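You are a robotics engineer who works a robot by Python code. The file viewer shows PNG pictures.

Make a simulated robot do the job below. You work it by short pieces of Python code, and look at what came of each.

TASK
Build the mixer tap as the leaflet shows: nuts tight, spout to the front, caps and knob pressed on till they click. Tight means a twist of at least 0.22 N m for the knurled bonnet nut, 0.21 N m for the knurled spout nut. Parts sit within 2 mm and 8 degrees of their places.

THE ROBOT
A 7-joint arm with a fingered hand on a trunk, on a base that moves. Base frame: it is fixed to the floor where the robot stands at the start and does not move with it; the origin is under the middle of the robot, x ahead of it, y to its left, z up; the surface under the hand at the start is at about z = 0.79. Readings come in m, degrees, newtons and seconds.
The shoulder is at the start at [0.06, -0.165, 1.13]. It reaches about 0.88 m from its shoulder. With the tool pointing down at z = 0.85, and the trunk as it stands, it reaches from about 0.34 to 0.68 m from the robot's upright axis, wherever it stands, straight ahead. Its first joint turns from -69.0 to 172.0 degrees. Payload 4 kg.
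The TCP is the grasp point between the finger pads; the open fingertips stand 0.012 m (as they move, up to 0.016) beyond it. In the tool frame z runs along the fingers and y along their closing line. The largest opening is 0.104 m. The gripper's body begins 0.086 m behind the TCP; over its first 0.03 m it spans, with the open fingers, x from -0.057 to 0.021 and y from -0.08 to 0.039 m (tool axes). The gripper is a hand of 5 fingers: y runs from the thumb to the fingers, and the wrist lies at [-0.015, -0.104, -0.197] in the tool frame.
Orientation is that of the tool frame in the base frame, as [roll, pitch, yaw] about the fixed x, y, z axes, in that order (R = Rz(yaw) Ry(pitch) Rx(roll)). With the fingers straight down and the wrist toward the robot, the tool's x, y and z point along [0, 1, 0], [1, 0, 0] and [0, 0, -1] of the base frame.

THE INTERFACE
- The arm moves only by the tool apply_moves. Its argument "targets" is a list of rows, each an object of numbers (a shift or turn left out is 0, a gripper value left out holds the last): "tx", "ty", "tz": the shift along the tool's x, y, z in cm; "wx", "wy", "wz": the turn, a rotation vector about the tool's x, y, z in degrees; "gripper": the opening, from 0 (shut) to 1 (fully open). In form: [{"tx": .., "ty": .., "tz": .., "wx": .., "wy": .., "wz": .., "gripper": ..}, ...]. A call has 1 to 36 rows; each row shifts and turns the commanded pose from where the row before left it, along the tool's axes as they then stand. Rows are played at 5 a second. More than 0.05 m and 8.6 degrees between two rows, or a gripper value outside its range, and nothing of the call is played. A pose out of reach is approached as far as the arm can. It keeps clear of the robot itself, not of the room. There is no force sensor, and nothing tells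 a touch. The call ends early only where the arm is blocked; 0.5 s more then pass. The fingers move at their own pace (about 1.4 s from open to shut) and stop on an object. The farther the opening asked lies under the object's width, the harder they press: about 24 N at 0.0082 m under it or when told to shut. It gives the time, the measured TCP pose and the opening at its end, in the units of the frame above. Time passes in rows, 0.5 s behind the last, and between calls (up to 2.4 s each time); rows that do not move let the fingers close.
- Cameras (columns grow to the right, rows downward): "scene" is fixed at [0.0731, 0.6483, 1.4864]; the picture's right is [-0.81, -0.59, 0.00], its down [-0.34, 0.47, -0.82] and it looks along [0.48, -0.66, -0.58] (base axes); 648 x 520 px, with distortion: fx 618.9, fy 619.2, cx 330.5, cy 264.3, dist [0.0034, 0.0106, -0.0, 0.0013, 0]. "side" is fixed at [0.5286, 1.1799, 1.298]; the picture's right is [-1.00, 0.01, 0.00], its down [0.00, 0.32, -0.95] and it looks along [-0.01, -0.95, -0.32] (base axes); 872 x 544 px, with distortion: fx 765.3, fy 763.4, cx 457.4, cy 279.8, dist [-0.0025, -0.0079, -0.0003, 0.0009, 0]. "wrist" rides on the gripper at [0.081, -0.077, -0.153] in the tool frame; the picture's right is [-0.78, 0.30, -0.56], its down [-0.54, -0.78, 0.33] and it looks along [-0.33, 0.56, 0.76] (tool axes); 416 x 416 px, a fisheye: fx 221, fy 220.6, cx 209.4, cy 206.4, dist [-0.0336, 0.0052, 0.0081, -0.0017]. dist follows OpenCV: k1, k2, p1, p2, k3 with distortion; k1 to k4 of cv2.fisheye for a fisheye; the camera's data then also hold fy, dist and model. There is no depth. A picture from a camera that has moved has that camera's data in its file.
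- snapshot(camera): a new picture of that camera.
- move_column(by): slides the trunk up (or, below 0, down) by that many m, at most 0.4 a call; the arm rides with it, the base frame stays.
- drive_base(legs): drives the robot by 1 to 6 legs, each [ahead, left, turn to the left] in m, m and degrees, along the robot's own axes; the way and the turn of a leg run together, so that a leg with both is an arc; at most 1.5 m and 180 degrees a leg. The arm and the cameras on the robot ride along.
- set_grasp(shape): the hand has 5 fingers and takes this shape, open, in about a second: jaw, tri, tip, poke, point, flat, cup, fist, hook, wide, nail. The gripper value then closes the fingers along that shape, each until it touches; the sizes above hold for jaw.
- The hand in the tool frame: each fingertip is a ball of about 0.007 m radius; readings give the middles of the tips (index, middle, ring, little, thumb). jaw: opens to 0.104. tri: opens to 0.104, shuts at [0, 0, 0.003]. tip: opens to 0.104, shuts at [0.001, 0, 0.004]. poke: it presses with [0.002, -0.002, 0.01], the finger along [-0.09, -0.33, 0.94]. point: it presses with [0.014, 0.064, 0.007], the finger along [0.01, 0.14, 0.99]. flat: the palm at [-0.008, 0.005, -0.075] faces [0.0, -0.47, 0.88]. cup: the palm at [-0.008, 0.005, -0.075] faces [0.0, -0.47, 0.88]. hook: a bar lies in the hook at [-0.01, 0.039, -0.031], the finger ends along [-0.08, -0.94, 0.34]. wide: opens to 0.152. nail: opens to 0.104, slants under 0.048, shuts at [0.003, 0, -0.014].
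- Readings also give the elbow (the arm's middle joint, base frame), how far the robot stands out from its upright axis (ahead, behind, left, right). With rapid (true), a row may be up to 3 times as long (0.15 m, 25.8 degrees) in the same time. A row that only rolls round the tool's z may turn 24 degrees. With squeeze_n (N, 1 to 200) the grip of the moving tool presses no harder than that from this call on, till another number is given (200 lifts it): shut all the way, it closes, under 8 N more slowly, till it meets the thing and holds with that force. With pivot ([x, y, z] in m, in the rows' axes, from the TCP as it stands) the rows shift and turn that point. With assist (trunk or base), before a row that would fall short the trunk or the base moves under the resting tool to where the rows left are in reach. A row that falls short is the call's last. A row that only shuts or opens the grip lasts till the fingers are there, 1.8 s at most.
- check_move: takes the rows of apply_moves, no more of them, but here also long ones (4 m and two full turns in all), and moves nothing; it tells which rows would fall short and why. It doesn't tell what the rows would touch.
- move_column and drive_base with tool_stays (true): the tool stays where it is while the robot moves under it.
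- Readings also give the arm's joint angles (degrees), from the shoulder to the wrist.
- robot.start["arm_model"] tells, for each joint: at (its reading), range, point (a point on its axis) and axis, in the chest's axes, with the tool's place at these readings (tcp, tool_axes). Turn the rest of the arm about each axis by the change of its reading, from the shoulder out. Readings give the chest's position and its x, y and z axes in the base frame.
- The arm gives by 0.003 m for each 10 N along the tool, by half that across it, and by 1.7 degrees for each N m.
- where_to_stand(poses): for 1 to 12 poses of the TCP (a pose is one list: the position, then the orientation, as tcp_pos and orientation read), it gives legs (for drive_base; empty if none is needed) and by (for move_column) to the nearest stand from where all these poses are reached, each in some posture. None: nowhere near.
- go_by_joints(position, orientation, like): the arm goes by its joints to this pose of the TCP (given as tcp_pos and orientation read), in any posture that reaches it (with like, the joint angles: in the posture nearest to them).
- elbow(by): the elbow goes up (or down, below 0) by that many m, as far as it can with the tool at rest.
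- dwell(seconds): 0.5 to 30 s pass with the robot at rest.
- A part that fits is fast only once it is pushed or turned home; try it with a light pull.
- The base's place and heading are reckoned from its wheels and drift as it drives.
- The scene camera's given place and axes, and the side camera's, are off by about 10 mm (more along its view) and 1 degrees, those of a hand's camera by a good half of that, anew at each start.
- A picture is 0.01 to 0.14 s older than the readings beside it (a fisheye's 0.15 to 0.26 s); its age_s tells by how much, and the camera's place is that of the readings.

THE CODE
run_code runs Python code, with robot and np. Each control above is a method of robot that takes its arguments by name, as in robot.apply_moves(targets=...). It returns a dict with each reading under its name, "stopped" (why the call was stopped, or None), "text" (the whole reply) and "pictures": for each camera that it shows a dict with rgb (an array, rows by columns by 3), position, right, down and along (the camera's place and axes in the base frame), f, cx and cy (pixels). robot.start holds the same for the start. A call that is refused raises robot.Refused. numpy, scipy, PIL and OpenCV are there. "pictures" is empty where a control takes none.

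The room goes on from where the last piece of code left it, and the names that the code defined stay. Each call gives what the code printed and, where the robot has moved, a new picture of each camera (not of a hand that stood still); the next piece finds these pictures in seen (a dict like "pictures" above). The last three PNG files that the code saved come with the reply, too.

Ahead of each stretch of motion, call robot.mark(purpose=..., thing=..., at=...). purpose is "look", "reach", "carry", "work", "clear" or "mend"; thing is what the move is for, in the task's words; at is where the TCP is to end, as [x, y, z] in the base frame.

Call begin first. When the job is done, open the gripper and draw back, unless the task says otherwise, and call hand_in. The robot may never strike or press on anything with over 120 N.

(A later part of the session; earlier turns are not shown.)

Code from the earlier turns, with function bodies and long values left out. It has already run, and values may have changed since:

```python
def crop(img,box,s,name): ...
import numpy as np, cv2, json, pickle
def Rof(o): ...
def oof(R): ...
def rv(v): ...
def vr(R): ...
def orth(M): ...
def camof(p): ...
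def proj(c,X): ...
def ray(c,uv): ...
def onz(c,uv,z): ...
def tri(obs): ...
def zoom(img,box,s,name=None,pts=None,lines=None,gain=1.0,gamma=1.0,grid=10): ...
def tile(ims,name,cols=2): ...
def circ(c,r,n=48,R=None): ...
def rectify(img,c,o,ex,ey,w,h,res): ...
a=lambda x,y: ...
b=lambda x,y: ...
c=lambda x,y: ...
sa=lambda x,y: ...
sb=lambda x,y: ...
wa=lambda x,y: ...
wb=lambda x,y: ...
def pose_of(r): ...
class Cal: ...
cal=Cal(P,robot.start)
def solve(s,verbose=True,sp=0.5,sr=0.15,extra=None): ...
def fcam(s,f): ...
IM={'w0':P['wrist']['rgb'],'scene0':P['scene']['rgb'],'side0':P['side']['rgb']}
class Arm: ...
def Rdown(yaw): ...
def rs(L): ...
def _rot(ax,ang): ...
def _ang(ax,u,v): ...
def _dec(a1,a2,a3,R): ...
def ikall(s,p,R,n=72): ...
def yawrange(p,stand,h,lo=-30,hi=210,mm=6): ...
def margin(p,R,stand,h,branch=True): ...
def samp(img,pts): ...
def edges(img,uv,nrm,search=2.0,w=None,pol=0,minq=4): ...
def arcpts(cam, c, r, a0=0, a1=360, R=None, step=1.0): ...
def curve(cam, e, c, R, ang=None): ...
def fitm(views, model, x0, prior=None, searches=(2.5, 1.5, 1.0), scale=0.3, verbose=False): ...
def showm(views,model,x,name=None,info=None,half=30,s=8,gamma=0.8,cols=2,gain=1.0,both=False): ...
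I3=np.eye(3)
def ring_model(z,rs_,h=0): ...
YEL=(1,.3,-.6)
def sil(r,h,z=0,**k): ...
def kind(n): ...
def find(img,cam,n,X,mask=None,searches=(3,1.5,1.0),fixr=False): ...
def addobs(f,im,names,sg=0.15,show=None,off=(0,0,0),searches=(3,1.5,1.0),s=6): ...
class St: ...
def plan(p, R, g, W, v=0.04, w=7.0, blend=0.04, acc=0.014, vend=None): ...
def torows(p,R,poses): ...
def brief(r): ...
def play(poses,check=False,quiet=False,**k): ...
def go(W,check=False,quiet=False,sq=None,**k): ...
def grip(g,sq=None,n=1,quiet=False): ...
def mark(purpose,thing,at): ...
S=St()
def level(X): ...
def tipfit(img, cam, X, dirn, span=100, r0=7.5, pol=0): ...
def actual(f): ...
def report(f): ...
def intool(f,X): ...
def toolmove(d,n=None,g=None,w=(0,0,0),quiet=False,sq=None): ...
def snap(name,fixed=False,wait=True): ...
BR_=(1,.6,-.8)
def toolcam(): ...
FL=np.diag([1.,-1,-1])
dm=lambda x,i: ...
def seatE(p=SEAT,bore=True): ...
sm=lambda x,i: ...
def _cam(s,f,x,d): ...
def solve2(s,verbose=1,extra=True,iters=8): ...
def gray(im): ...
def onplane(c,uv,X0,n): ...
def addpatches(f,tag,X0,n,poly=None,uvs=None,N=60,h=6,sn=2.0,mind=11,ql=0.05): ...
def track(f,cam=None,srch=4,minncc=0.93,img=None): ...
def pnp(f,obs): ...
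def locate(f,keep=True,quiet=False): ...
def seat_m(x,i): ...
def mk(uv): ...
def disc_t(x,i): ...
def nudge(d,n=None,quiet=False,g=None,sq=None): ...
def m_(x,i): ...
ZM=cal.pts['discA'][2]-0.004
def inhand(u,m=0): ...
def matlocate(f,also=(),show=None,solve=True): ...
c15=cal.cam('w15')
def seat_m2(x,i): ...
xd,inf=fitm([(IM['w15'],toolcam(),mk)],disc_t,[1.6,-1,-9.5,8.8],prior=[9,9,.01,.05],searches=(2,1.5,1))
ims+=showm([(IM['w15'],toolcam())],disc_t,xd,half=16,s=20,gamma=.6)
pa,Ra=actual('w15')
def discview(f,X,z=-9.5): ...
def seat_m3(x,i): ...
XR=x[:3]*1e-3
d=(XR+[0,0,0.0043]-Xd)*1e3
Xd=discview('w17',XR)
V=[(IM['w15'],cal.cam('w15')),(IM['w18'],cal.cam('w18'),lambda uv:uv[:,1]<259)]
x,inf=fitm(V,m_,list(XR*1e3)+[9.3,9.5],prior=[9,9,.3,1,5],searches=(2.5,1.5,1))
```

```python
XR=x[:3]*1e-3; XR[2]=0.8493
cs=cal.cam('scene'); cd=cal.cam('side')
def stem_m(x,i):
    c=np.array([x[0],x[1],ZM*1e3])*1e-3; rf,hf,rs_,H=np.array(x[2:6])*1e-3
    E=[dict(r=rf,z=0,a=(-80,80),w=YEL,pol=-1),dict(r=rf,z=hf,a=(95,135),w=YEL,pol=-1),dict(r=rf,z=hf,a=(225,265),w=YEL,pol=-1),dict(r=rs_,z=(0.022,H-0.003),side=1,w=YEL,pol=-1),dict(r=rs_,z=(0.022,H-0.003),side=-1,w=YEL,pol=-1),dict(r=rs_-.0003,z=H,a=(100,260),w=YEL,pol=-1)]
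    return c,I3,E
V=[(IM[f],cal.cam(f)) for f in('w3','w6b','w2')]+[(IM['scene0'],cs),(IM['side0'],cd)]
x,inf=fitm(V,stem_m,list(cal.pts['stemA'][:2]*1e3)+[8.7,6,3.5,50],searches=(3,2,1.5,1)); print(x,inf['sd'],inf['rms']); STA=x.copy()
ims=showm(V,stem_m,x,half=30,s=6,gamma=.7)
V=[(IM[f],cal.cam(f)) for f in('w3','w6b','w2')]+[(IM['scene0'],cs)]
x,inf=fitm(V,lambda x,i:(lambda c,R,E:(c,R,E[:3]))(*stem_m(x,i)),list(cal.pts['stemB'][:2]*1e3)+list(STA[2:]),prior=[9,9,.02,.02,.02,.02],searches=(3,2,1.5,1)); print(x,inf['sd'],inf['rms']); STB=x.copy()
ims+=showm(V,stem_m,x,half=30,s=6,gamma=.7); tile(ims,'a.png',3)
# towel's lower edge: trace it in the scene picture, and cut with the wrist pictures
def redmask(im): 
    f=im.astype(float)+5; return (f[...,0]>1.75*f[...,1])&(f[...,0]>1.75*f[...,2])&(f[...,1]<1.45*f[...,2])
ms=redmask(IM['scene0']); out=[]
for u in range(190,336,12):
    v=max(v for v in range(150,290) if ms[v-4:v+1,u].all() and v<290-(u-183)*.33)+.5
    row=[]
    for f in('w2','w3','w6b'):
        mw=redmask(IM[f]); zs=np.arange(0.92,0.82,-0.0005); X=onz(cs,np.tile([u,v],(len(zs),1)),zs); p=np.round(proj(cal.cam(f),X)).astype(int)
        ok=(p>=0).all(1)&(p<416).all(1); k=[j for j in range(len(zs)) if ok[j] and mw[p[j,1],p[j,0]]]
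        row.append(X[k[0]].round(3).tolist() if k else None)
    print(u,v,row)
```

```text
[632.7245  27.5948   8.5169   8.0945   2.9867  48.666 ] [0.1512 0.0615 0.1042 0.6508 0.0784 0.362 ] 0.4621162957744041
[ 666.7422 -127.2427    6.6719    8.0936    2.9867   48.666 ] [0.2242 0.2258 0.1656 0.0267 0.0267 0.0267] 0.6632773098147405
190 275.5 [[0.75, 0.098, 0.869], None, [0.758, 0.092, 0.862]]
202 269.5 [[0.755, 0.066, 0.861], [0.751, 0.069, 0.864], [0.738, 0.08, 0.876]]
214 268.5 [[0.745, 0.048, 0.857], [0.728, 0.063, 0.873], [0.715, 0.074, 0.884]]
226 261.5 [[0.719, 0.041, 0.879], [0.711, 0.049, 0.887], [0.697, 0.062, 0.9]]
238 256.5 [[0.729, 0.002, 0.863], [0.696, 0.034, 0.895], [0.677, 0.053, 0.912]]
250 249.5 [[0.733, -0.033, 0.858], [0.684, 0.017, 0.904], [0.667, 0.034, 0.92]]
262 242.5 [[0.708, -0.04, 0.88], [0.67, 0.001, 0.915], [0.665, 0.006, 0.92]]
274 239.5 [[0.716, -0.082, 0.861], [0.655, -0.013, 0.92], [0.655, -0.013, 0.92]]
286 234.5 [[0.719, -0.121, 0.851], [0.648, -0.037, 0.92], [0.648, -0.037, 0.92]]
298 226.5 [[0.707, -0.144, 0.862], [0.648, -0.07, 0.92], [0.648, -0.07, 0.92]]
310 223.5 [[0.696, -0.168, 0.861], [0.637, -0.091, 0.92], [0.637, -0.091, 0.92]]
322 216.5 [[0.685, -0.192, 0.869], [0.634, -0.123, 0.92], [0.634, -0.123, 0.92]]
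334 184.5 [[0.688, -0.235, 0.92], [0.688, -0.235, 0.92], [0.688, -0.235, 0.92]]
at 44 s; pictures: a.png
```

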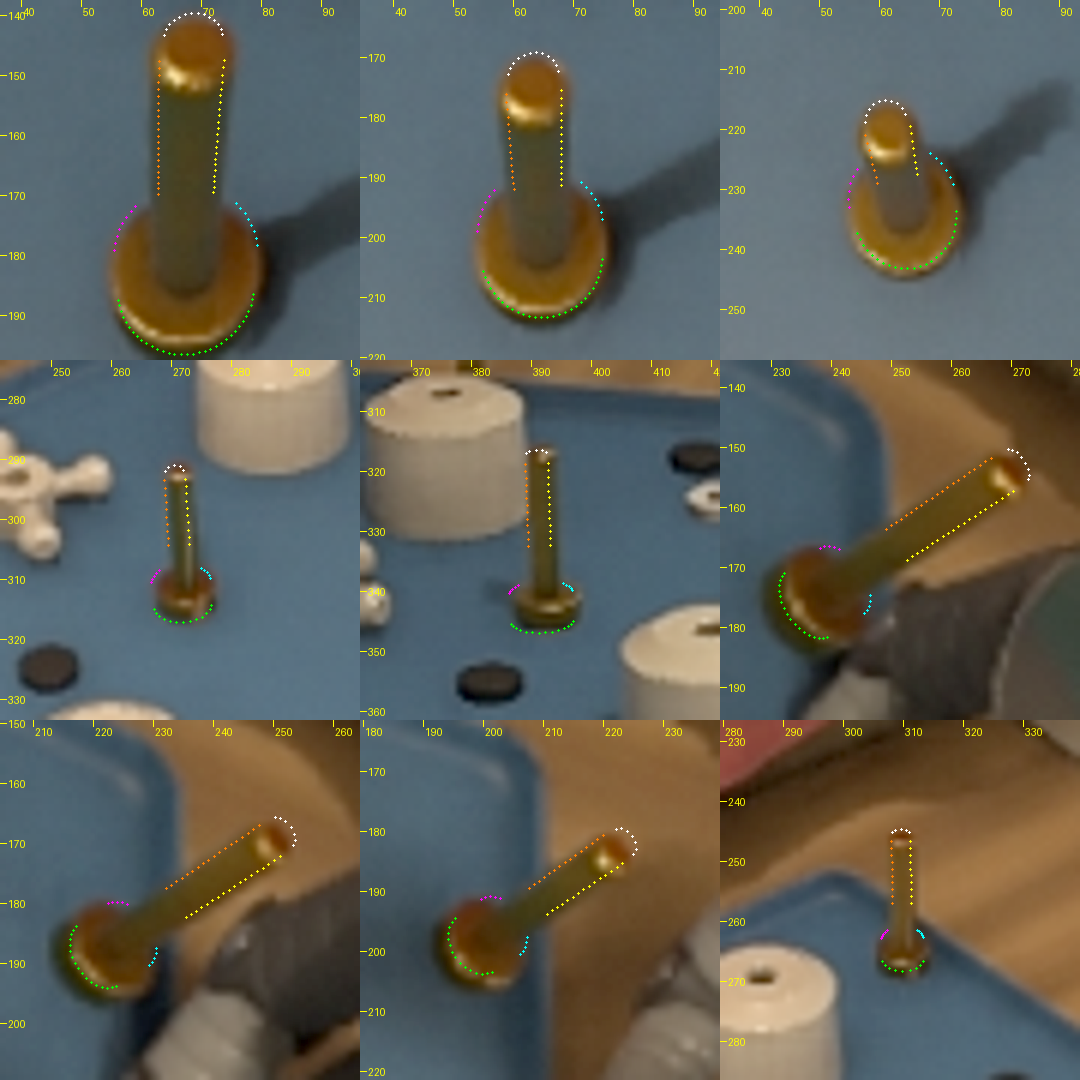

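```python
def stemE(rf=.0087,hf=.006,rs_=.0035,H=.05,shaft=True):
    E=[dict(r=rf,z=0,a=(-80,80)),dict(r=rf,z=hf,a=(95,140)),dict(r=rf,z=hf,a=(220,265))]
    if shaft: E+=[dict(r=rs_,z=(0.022,H-0.004),side=1),dict(r=rs_,z=(0.022,H-0.004),side=-1),dict(r=rs_-.0003,z=H,a=(100,260))]
    return E
def stem_m(x,i): return np.array([x[0],x[1],ZM*1e3])*1e-3,I3,stemE(*(np.array(x[2:6])*1e-3))
V=[(IM[f],cal.cam(f)) for f in('w3','w6b','w2')]+[(IM['scene0'],cs),(IM['side0'],cd)]
x,inf=fitm(V,stem_m,list(STA[:2])+[8.8,6,3.5,49],searches=(2,1.5,1)); print(x,inf['sd'],inf['rms']); STA=x.copy()
ims=showm(V,stem_m,x,half=30,s=6,gamma=.7)
V=[(IM[f],cal.cam(f)) for f in('w3','w6b','w2')]+[(IM['scene0'],cs)]
x,inf=fitm(V,stem_m,[665,-125]+list(STA[2:]),prior=[9,9,.02,.02,.02,.02],searches=(3,2,1.5,1)); print(x,inf['sd'],inf['rms']); STB=x.copy()
ims+=showm(V,stem_m,x,half=30,s=6,gamma=.7); tile(ims,'a.png',3)
OFF=np.array([-0.0005,0.0,0.003])
tgt=np.array([STA[0]*1e-3,STA[1]*1e-3,ZM+0.0505+0.02]); Rg=Rdown(60)
mark('clear','black seat washer',S.p+[0,0,0.1])
go([(S.p+[0,0,0.09],),(np.array([0.40,-0.30,0.945]),Rdown(50))],vend=3)
S.r=robot.set_grasp(shape='tip'); S.g=1.0; print(S.r['fingertips'],S.r['width'])
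mark('reach','stem',tgt)
go([(tgt-OFF+[0,0,0.05],Rg,0.3),(tgt-OFF,Rg,0.2)]); print(S.r['fingertips'])
snap('w19',True); matlocate('w19')
zoom(IM['w19'],(130,170,300,340),6,'b.png',gamma=.7)
tile([zoom(IM['scenew19'],(235,235,315,325),8,gamma=.7),zoom(IM['sidew19'],(350,255,440,355),7,gamma=.7)],'c.png')
```

```text
[631.4392  27.3315   8.6951   7.6172   3.829   48.5869] [0.0715 0.0319 0.0668 0.3065 0.0341 0.1904] 0.22616663923493935
[ 664.504  -124.7247    8.6854    7.6115    3.715    48.5889] [0.0679 0.0917 0.0342 0.03   0.0495 0.0268] 0.23547239614027055
9 rows t 45.8 tcp [0.3997, -0.2988, 0.9485] [179.8, -0.1, 49.9] err [-0.3  1.2  3.5] [-0.1 -0.2 -0.1] w 0.0257 q [69.8, 106.8, -70.2, 126.1, -119.5, 70.1, -112.7] chest 1.1278 stop None turn [60.0, -40.0] []
[[-0.0003, 0.0583, 0.0012], [-0.0082, -0.0034, -0.0471], [-0.0247, -0.0069, -0.0555], [-0.0361, -0.0079, -0.0619], [0.0021, -0.0573, 0.0025]] 0.0949
15 rows t 50.6 tcp [0.6313, 0.028, 0.8637] [-180.0, -0.1, 59.7] err [-0.6  0.7  2.1] [ 0.1 -0.1 -0.3] w 0.023 q [73.6, 38.0, -78.9, 97.8, -139.8, 90.9, -92.7] chest 1.1293 stop None turn [130.0, -60.0] []
[[0.0012, 0.0167, 0.0033], [-0.0094, -0.0037, -0.0471], [-0.0251, -0.0068, -0.0558], [-0.0361, -0.0079, -0.0619], [0.0006, -0.0183, 0.0025]]
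w19 cam-derived minus cmd [0.05 1.1  3.08] [ 0.26 -0.08 -0.16]  reading minus cmd [-0.64  0.67  2.33] [ 0.09 -0.05 -0.3 ]
w19 {'crossA': ([0.7, 0.3], [4.48], np.float64(0.11)), 'crossB': ([0.7, 0.7], [4.33], np.float64(0.09)), 'nutA': ([0.7, 0.3], [17.15], np.float64(0.14)), 'ringA': ([0.5, 1.1], [17.82, 13.49], np.float64(0.15)), 'ringB': ([0.5, 1.1], [18.1, 13.27], np.float64(0.13)), 'shroudA': ([0.6, 0.8], [4.62], np.float64(0.19)), 'washA': ([1.0, 1.3], [9.45, 4.45], np.float64(0.13))}
w19 marks 0 rms 0.094 dp [-0.45 -0.61  0.26 -0.    0.07  0.09]
w19 act [0.6313 0.0277 0.8645] | act-cam [-0.7 -0.7 -0.2] [-0.    0.06  0.09] | act-read [-0.  -0.3  0.6] [0.17 0.03 0.22] | act-cmd [-0.6  0.4  2.9] [ 0.26 -0.02 -0.08]
at 51 s; pictures: scene, wrist, side, a.png, b.png, c.png
```

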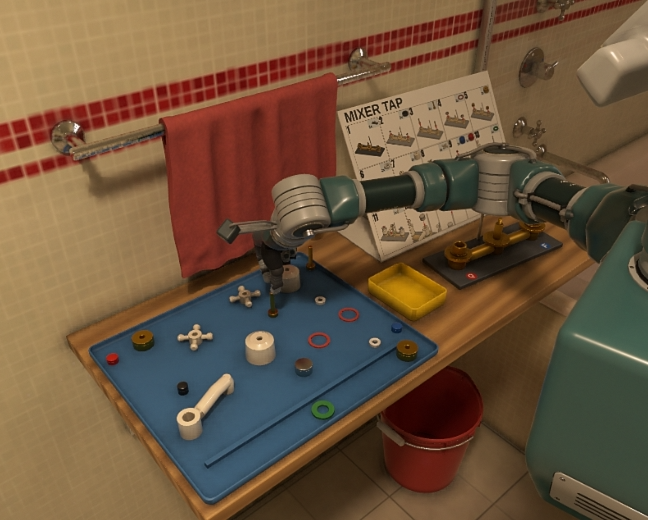

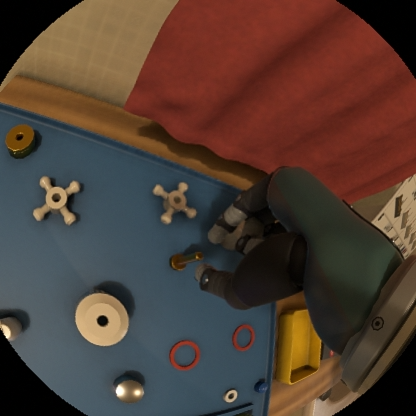

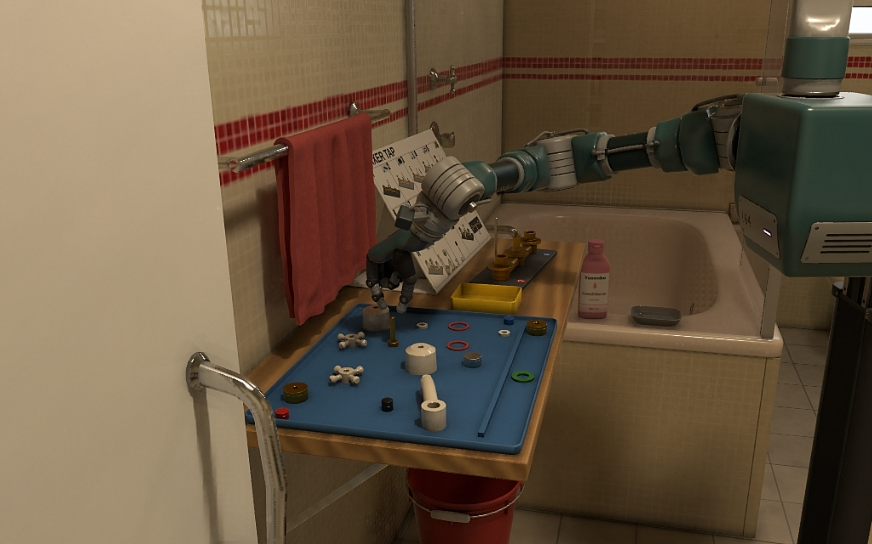

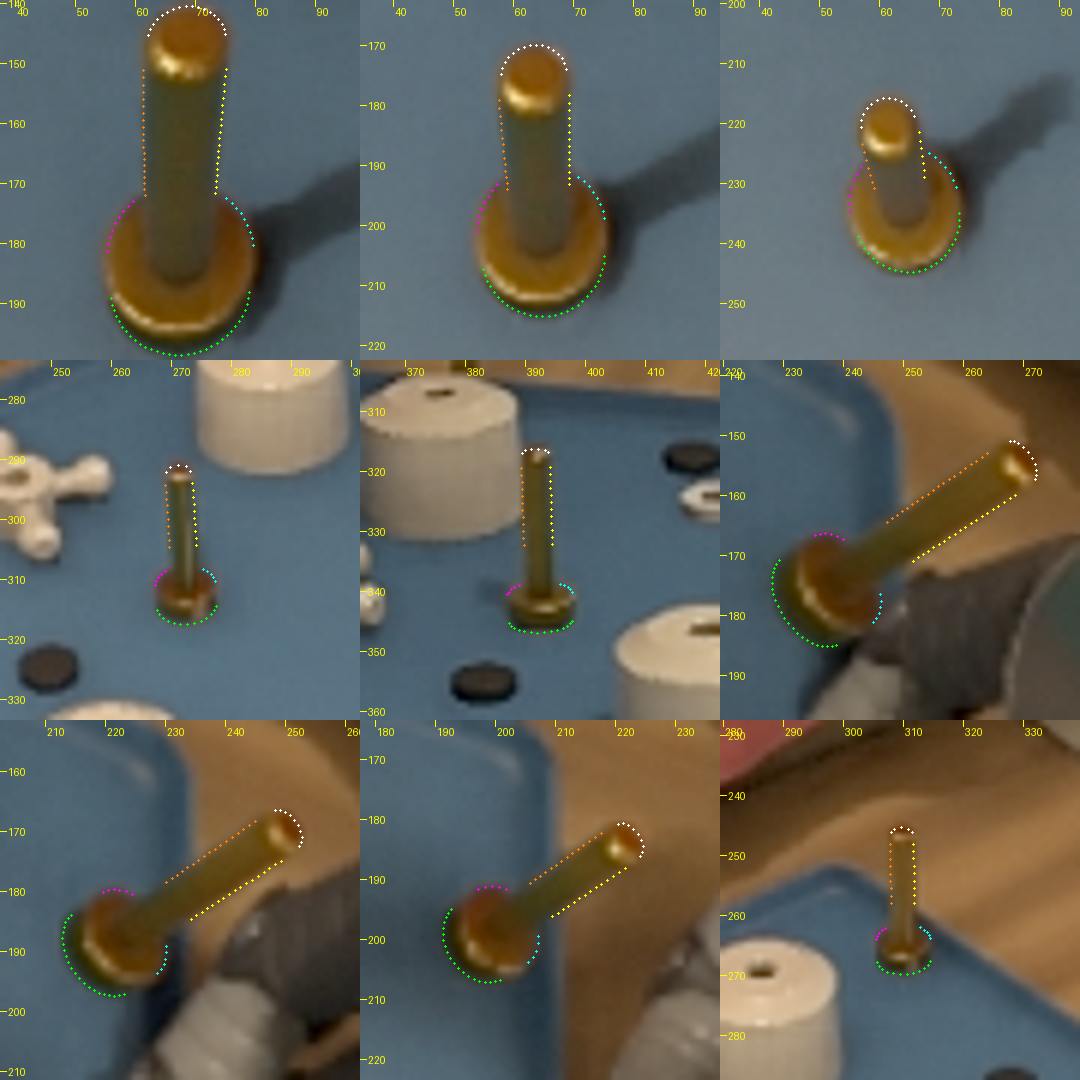

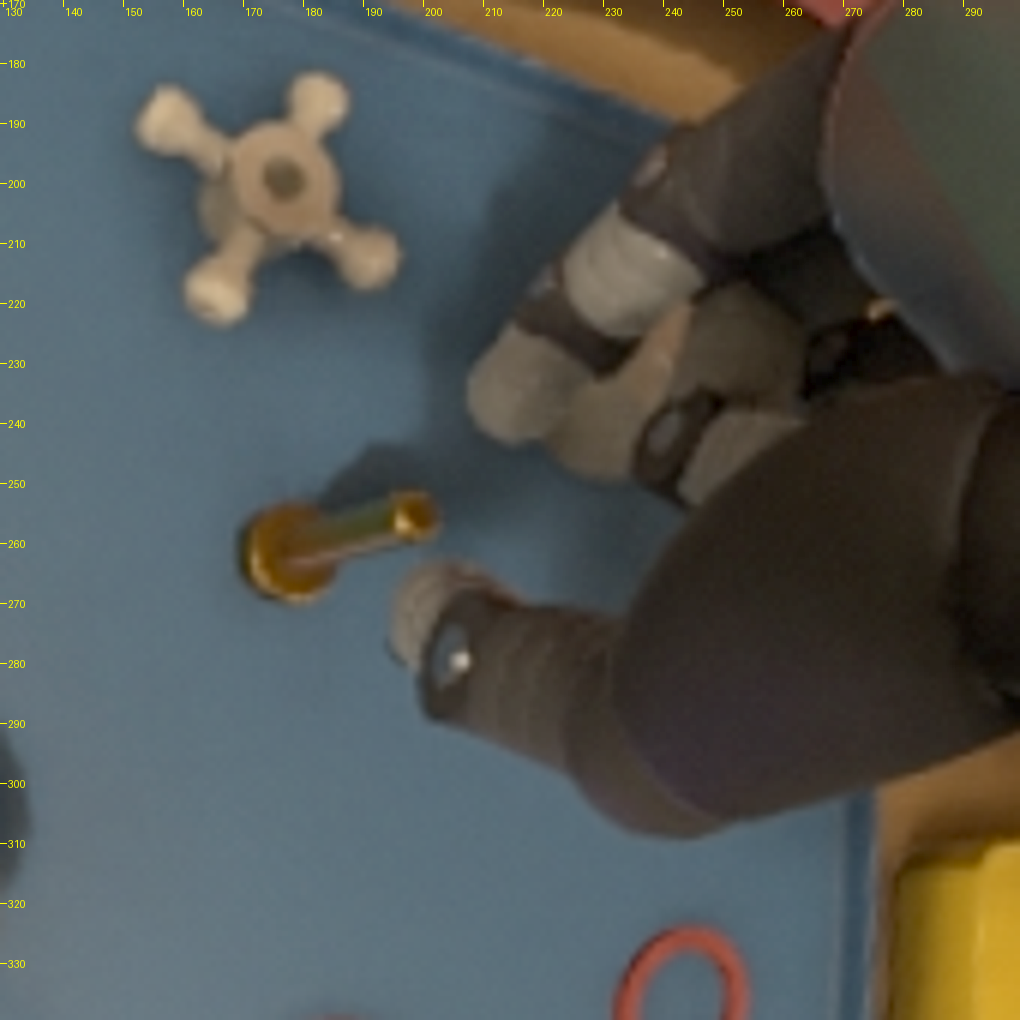

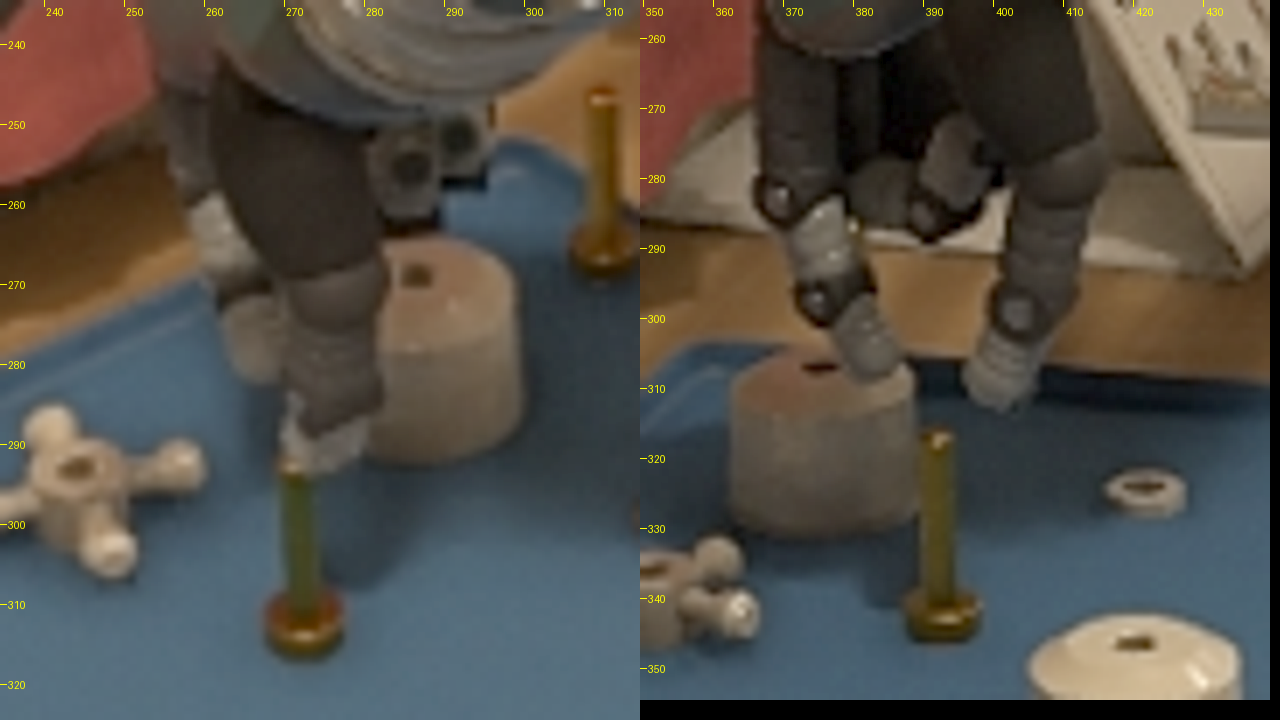

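```python
SE=lambda shaft=True: stemE(.0087,.0075,.0038,.0486,shaft)
m=lambda x,i:(np.array([x[0]*1e-3,x[1]*1e-3,ZM]),I3,SE())
x,inf=fitm([(IM['w19'],cal.cam('w19'))],m,STA[:2],searches=(2,1)); print(x,inf['rms'])
G=np.array([x[0]*1e-3,x[1]*1e-3,ZM+0.0486-0.009])
d=intool('w19',G)*1e3-np.array([1.0,-0.5,3.2]); print(d)
mark('reach','stem',actual('w19')[0]+S.R@d*1e-3)
go([(S.p+S.R@d*1e-3,)],v=0.012,acc=0.005)
r=grip(0,sq=6,n=2); print(r['fingertips'])
snap('w20'); matlocate('w20'); print('foot in tool',intool('w20',[G[0],G[1],ZM])*1e3)
mark('carry','stem',S.p+[0,0,0.03])
go([(S.p+[0,0,0.03],)],v=0.012,acc=0.005)
snap('w21',True); matlocate('w21')
tile([zoom(IM[f],(170,220,240,285),9,gamma=.6) for f in('w20','w21')],'a.png')
tile([zoom(IM['scenew21'],(240,255,305,325),9,gamma=.7),zoom(IM['sidew21'],(360,280,425,350),9,gamma=.7)],'c.png')
```

```text
[631.6831  27.4022] 0.3257714574080492
[-1.1941  1.0451 27.606 ]
5 rows t 52.4 tcp [0.6317, 0.024, 0.8371] [-180.0, -0.1, 59.7] err [-0.5 -1.8  3.1] [ 0.1 -0.1 -0.3] w 0.0231 q [71.5, 37.9, -80.3, 96.7, -141.8, 88.3, -91.7] chest 1.1293 stop None turn [130.0, -60.0] []
2 rows t 54.1 tcp [0.6317, 0.0239, 0.8373] [-180.0, -0.1, 59.7] err [-0.5 -1.9  3.3] [ 0.1 -0.1 -0.3] w 0.0081 q [71.5, 38.0, -80.2, 96.7, -141.8, 88.3, -91.7] chest 1.1293 stop None turn [130.0, -60.0] []
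[[0.0014, 0.01, 0.0039], [-0.0081, -0.0032, -0.0515], [-0.0255, -0.0069, -0.0589], [-0.0364, -0.0081, -0.0651], [-0.0007, -0.0092, 0.0026]]
w20 cam-derived minus cmd [-0.52  0.34  3.46] [ 0.36  0.02 -0.11]  reading minus cmd [-0.55 -1.87  3.34] [ 0.09 -0.05 -0.3 ]
w20 {'crossA': ([-0.4, -0.5], [4.54], np.float64(0.17)), 'crossB': ([-0.4, 0.4], [4.26], np.float64(0.27)), 'nutA': ([-0.4, -0.7], [17.14], np.float64(0.17)), 'ringA': ([0.1, 0.0], [17.8, 13.5], np.float64(0.11)), 'ringB': ([0.3, 0.3], [18.0, 13.28], np.float64(0.13)), 'shroudA': ([0.1, -0.3], [4.6], np.float64(0.22)), 'washA': ([0.4, 0.2], [9.41, 4.38], np.float64(0.1))}
w20 marks 0 rms 0.08 dp [ 0.03  0.34  0.67 -0.04 -0.05  0.02]
w20 act [0.6317 0.0253 0.838 ] | act-cam [ 0.  -0.8  0.5] [-0.04 -0.04  0.02] | act-read [0.  1.4 0.7] [0.23 0.03 0.21] | act-cmd [-0.5 -0.5  4. ] [ 0.32 -0.02 -0.09]
foot in tool [ 1.5755 -1.0037 43.8998]
5 rows t 56.1 tcp [0.6316, 0.0265, 0.8684] [-180.0, -0.1, 59.7] err [-0.6  0.7  4.4] [ 0.1 -0.1 -0.3] w 0.0058 q [74.2, 38.1, -79.0, 97.8, -139.3, 91.0, -92.9] chest 1.1293 stop None turn [130.0, -60.0] []
w21 cam-derived minus cmd [0.15 0.66 3.01] [ 0.28  0.   -0.04]  reading minus cmd [-0.75  0.83  4.34] [ 0.09 -0.05 -0.3 ]
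w21 {'crossA': ([-0.5, -0.2], [4.48], np.float64(0.2)), 'crossB': ([-0.8, 0.0], [4.44], np.float64(0.14)), 'nutA': ([-0.8, -0.3], [17.13], np.float64(0.15)), 'ringA': ([-0.1, 0.0], [17.83, 13.51], np.float64(0.11)), 'ringB': ([0.0, 0.2], [17.97, 13.17], np.float64(0.16)), 'shroudA': ([-0.1, -0.0], [4.54], np.float64(0.17)), 'washA': ([0.2, 0.0], [9.45, 4.41], np.float64(0.09))}
w21 marks 0 rms 0.086 dp [ 0.25  0.12  0.53  0.03 -0.01 -0.01]
w21 act [0.6322 0.0266 0.8681] | act-cam [-0.2  0.2  1.2] [ 0.02 -0.02 -0.01] | act-read [ 0.7  0.  -0.2] [0.21 0.03 0.24] | act-cmd [-0.1  0.8  4.2] [ 0.3  -0.02 -0.06]
at 57 s; pictures: scene, wrist, side, a.png, c.png
```

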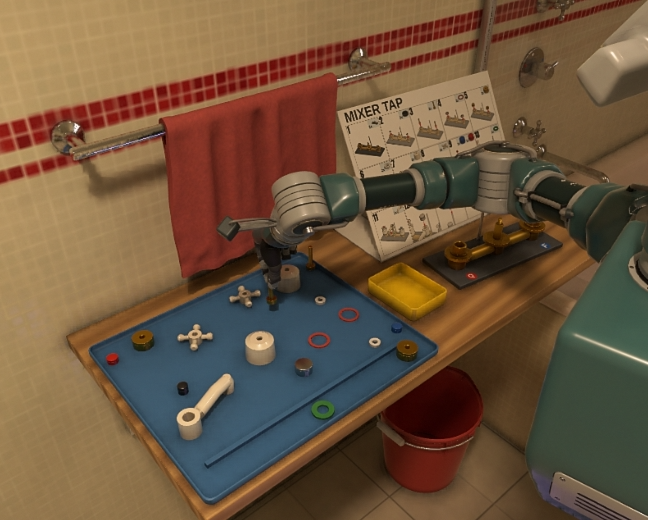

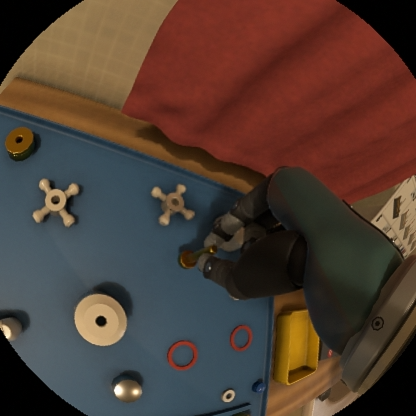

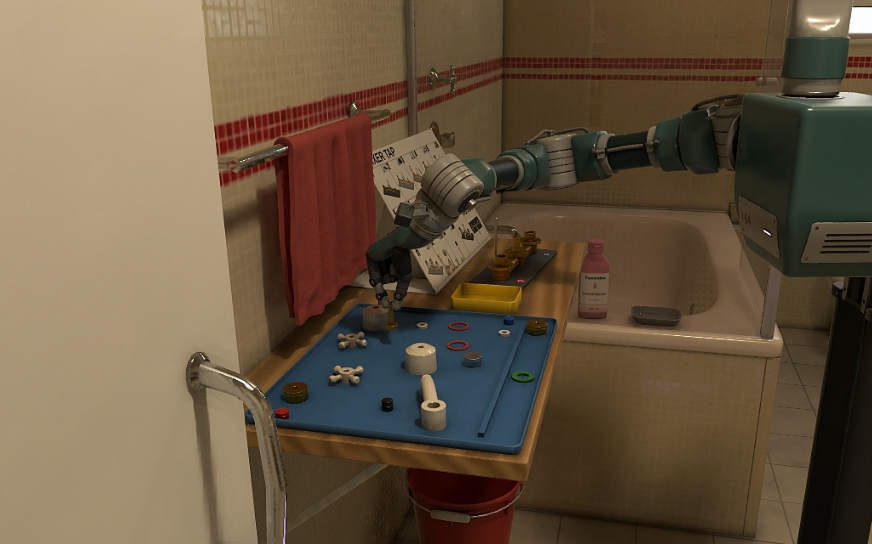

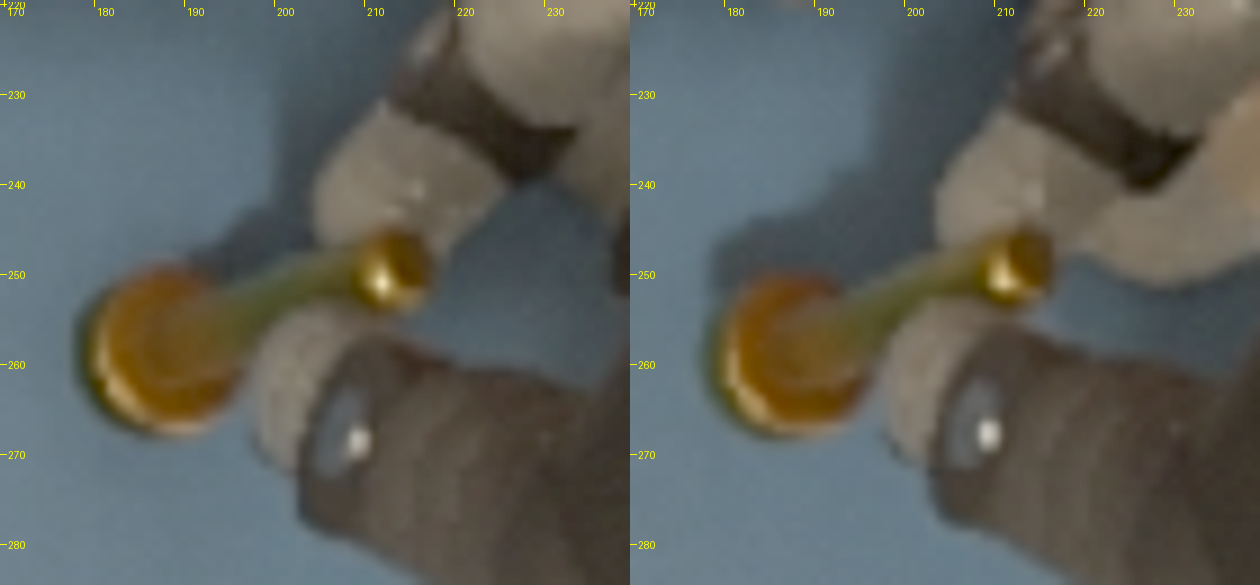

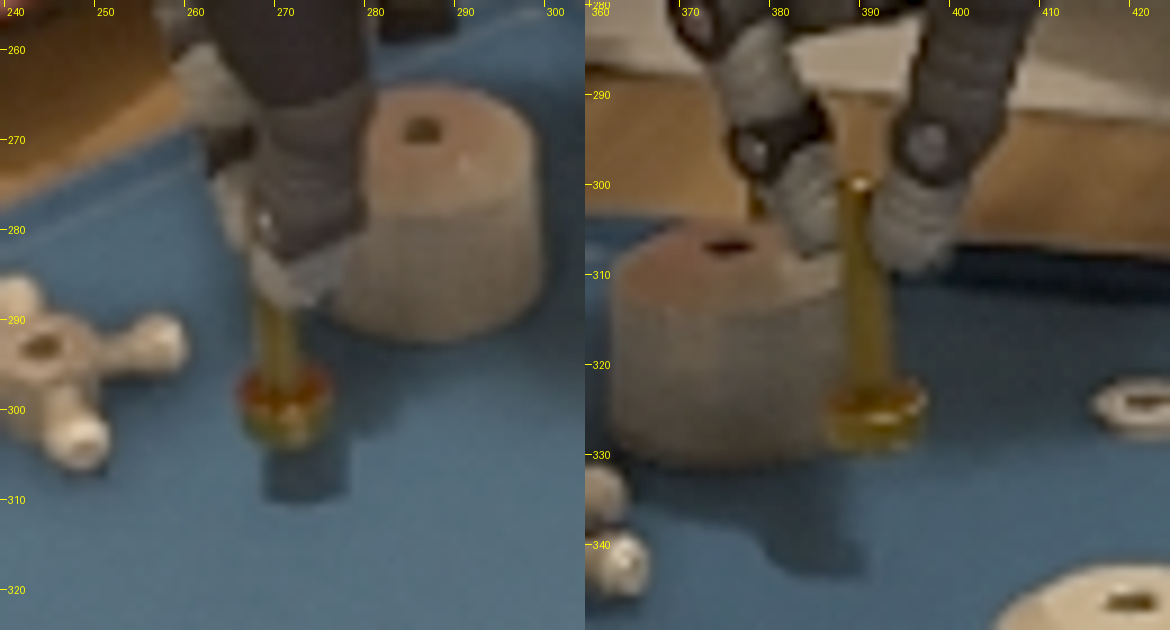

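```python
def heldm(E): return lambda x,i:(np.array(x[:3])*1e-3,rv([x[3],x[4],0])@FL,E)
def stem_held(f,x0,mask=None,show=None,pri=(9,9,.01,3,3),se=(2,1.5,1)):
    E=[dict(r=.0087,z=0,a=(-80,80)),dict(r=.0087,z=.0075,a=(95,140)),dict(r=.0087,z=.0075,a=(220,265)),dict(r=.0038,z=(0.022,.031),side=1),dict(r=.0038,z=(0.022,.031),side=-1),dict(r=.0035,z=.0486,a=(90,270))]
    V=[(IM[f],toolcam(),mask)]; x,inf=fitm(V,heldm(E),x0,prior=pri,searches=se); print(f,'stem',x.round(2),inf['sd'].round(2),round(inf['rms'],2),inf['per'])
    return x,showm(V,heldm(E),x,show,half=24,s=13,gamma=.6)
x20,i1=stem_held('w20',[1.5,-1,43.9,0,0]); x21,i2=stem_held('w21',x20)
held=x21[:3]*1e-3; Rg=Rdown(40); OFFR=np.array([-0.002,-0.0007,0.004])
tgt=XR-Rg@held+[0,0,0.012]
Wp=[(S.p+[0,0,0.05],None),(np.array([0.50,-0.14,0.945]),Rdown(52)),(np.array([0.355,-0.39,0.955]),Rdown(42)),(tgt-OFFR+[0,0,0.035],Rg),(tgt-OFFR,Rg)]
mark('carry','stem',tgt); go(Wp)
snap('w22',True); addobs('w22','w22',['F']); locate('w22'); report('w22')
x22,i3=stem_held('w22',x21); tile(i1+i2+i3+[zoom(IM['w22'],(160,235,208,283),13,gamma=.6)],'a.png')
```

```text
w20 stem [ 1.48 -0.89 43.9   2.3  -0.64] [0.14 0.15 0.01 0.36 0.31] 0.2 [(0, 0, 24, -0.0), (0, 1, 7, -0.13), (0, 2, 7, 0.07), (0, 3, 3, -0.18), (0, 4, 5, 0.02), (0, 5, 13, -0.07)]
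w21 stem [ 1.32 -1.73 43.9   3.27 -1.81] [0.16 0.14 0.01 0.38 0.37] 0.22 [(0, 0, 22, 0.01), (0, 1, 7, -0.26), (0, 2, 7, -0.18), (0, 3, 2, 0.34), (0, 4, 5, 0.01), (0, 5, 13, -0.14)]
20 rows t 61.1 tcp [0.3601, -0.4777, 0.9034] [180.0, 0.0, 40.2] err [-1.3 -0.7  2.2] [-0.  -0.   0.2] w 0.005 q [70.9, 111.4, -82.7, 100.6, -114.4, 51.6, -128.1] chest 1.1293 stop None turn [100.0, -20.0] []
w22 cam-derived minus cmd [-1.1  -1.06  3.67] [-0.1  -0.14  0.23]  reading minus cmd [-1.34 -0.57  2.3 ] [-0.  -0.   0.2]
w22 {'F': ([1.4, 0.1], [10.36], np.float64(0.32))}
w22 marks 92 rms 0.038 dp [-1.19  0.3   0.84 -0.04  0.03 -0.08]
w22 act [ 0.359  -0.4775  0.905 ] | act-cam [-1.3  0.5  0.2] [-0.04  0.03 -0.08] | act-read [-1.1  0.1  1.5] [-0.14 -0.11 -0.05] | act-cmd [-2.4 -0.5  3.8] [-0.14 -0.11  0.15]
w22 stem [ 2.13 -2.24 43.9   3.74 -0.8 ] [0.14 0.21 0.01 0.36 0.33] 0.22 [(0, 0, 18, 0.02), (0, 1, 7, -0.05), (0, 2, 7, -0.31), (0, 3, 4, -0.38), (0, 4, 5, -0.4), (0, 5, 13, 0.05)]
at 62 s; pictures: scene, wrist, side, a.png
```

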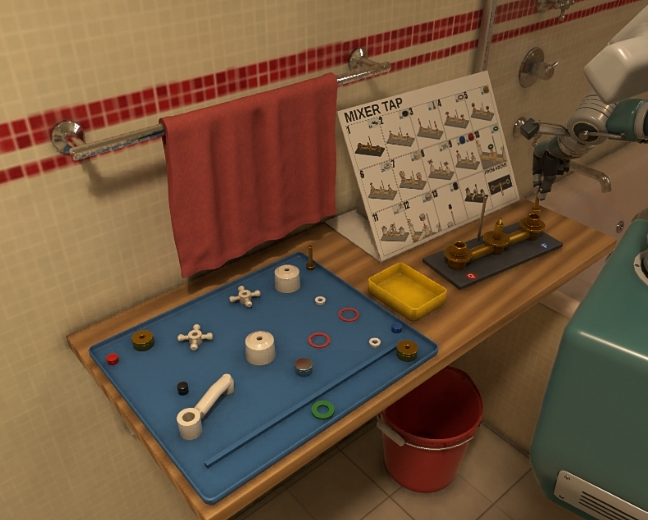

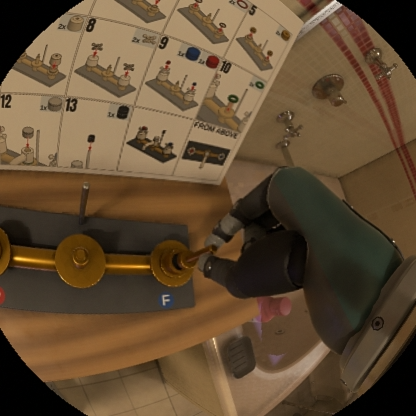

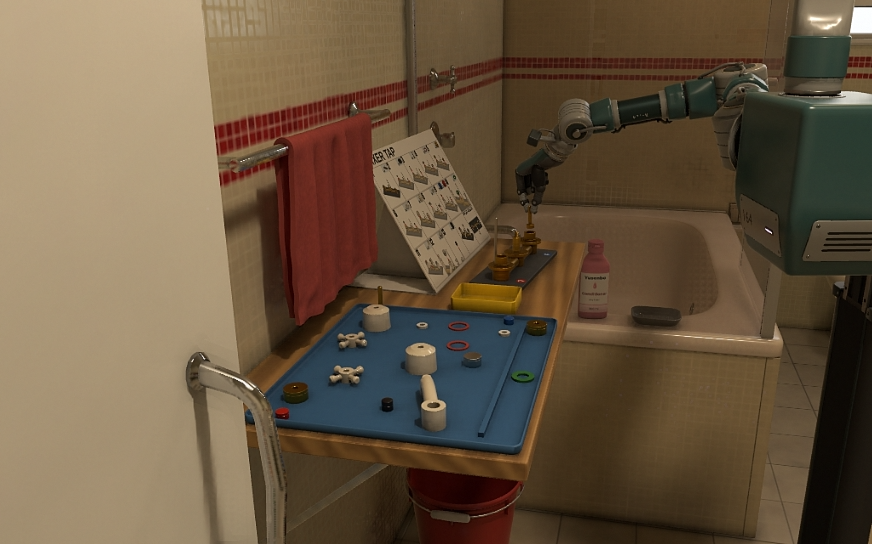

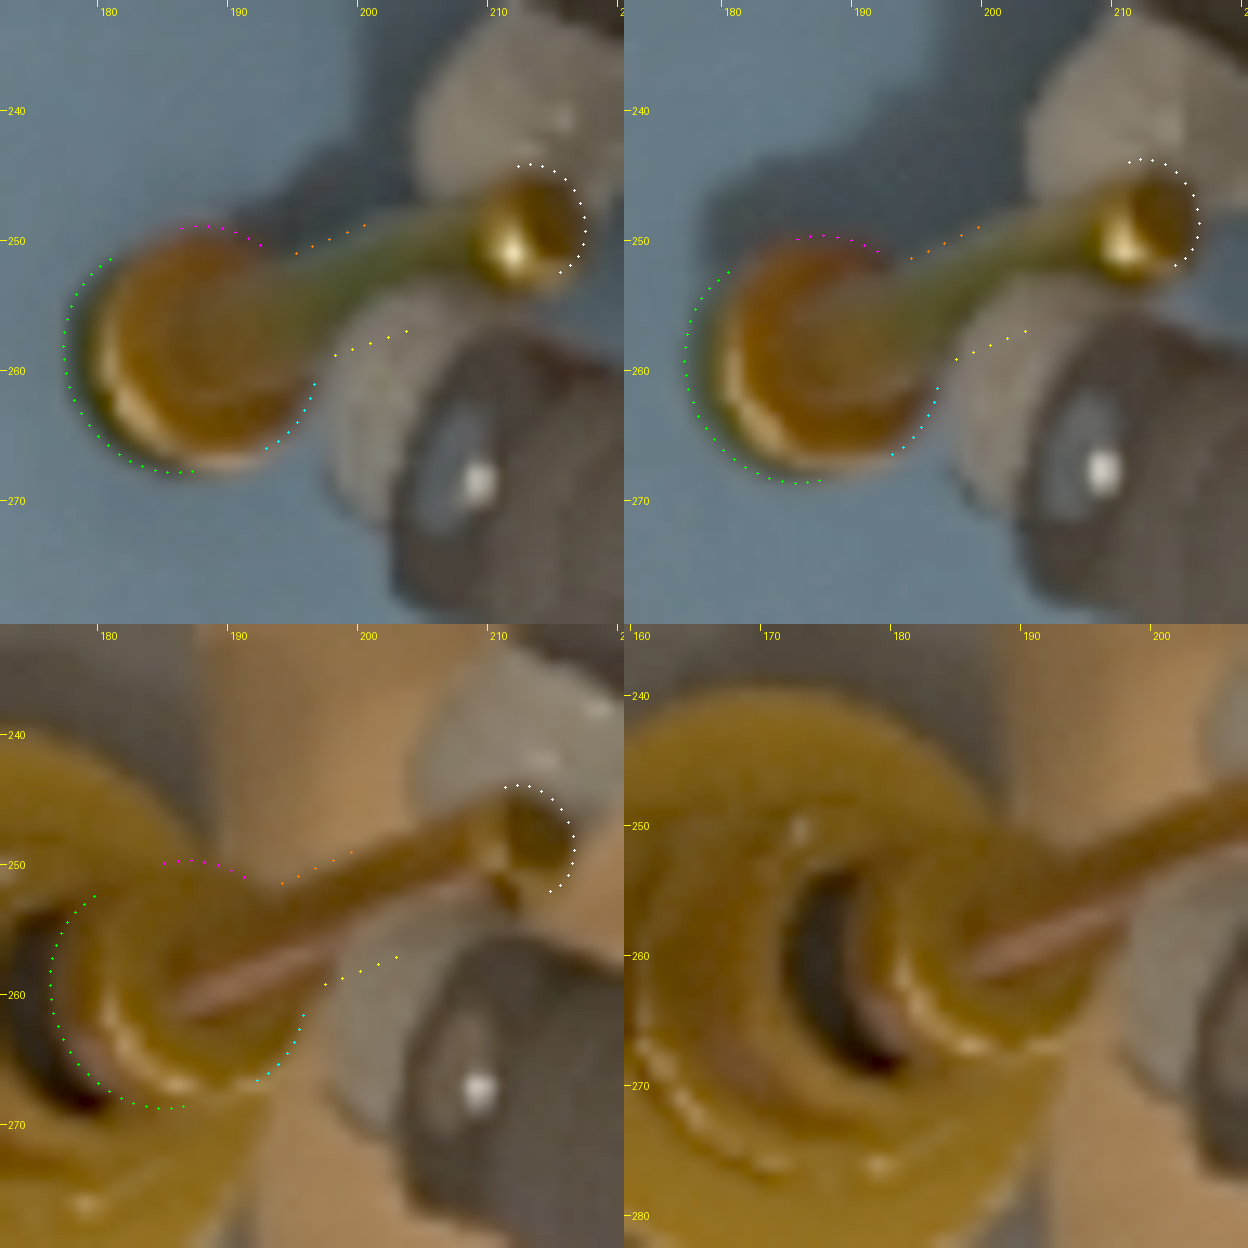

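```python
def aim(f,heldp,heldR,target,yaw=None):
    # commanded pose that puts the held point on target with the held axis upright
    pa,Ra=actual(f); ax=Ra@heldR[:,2]; c=np.cross(ax,[0,0,1]); dR=rv(np.degrees(c/max(np.linalg.norm(c),1e-9)*np.arcsin(np.linalg.norm(c))))
    if yaw is not None: dR=rv([0,0,yaw])@dR
    pn=np.asarray(target)-dR@Ra@heldp
    return S.p+(pn-pa),dR@S.R
hp=np.array([1.9,-2.1,43.9])*1e-3; hR=rv([3.5,-1.2,0])@FL
p_,R_=aim('w22',hp,hR,XR+[0,0,0.002]); print((p_-S.p)*1e3)
mark('carry','stem',p_+OFFR); go([(p_,R_)],v=0.008,acc=0.005)
snap('w23',True); addobs('w23','w23',['F']); locate('w23'); report('w23')
x23,i3=stem_held('w23',x22,pri=(9,9,.01,1,1),se=(1.5,1))
def stemview(f,x,X):
    pa,Ra=actual(f); Xf=pa+Ra@(x[:3]*1e-3); Rf=Ra@rv([x[3],x[4],0])@FL; print('seat - foot',(X-Xf)*1e3,'axis',Rf[:,2]); c=cal.cam(f); u=np.round(proj(c,X))
    L=lambda c:[proj(c,circ(X,.0093,32)),proj(c,circ(X,.0123,32)),proj(c,circ(Xf,.0087,32,Rf)),proj(c,circ(Xf+Rf[:,2]*.0075,.0087,32,Rf)),proj(c,circ(Xf+Rf[:,2]*.0486,.0038,12,Rf))]
    tile([zoom(IM[f],(u[0]-18,u[1]-22,u[0]+30,u[1]+20),13,gamma=.55),zoom(IM[f],(u[0]-18,u[1]-22,u[0]+30,u[1]+20),13,gamma=.55,lines=L(c))],'a.png')
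    ims=[]
    for k in('scene','side'):
        c=cal.cam(k); u=np.round(proj(c,X)); box=(u[0]-12,u[1]-28,u[0]+14,u[1]+8)
        ims+=[zoom(IM[k+f],box,14,gamma=.6),zoom(IM[k+f],box,14,gamma=.6,lines=L(c))]
    tile(ims,'b.png',4); return Xf
Xf=stemview('w23',x23,XR)
```

```text
[-2.2177  0.6172 -9.8294]
3 rows t 63.2 tcp [0.3584, -0.4774, 0.8952] [176.7, -1.4, 40.2] err [-0.8 -1.   3.8] [ 0.1 -0.1  0.2] w 0.0028 q [70.9, 113.0, -85.9, 102.6, -118.9, 46.2, -123.2] chest 1.1293 stop None turn [320.0, -20.0] []
w23 cam-derived minus cmd [-0.13 -1.38  3.99] [ 0.24 -0.13  0.22]  reading minus cmd [-0.92 -0.99  3.73] [ 0.13 -0.13  0.17]
w23 {'F': ([1.3, 0.1], [10.22], np.float64(0.3))}
w23 marks 93 rms 0.044 dp [-1.23  0.13  0.48 -0.01 -0.1  -0.04]
w23 act [ 0.3575 -0.4775  0.8957] | act-cam [-1.6  0.3  0.4] [-0.01 -0.1  -0.04] | act-read [-0.8 -0.1  0.6] [ 0.1  -0.1   0.01] | act-cmd [-1.8 -1.1  4.3] [ 0.23 -0.23  0.17]
w23 stem [ 2.51 -1.69 43.9   2.27  0.18] [0.19 0.21 0.01 0.39 0.52] 0.58 [(0, 0, 23, 0.02), (0, 1, 6, 0.01), (0, 2, 7, -0.17), (0, 3, 2, -0.15), (0, 4, 5, -0.3), (0, 5, 12, 0.0)]
seat - foot [-1.4814  0.1635 -2.5729] axis [-0.0345 -0.0058  0.9994]
at 64 s; pictures: scene, wrist, side, a.png, b.png
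```

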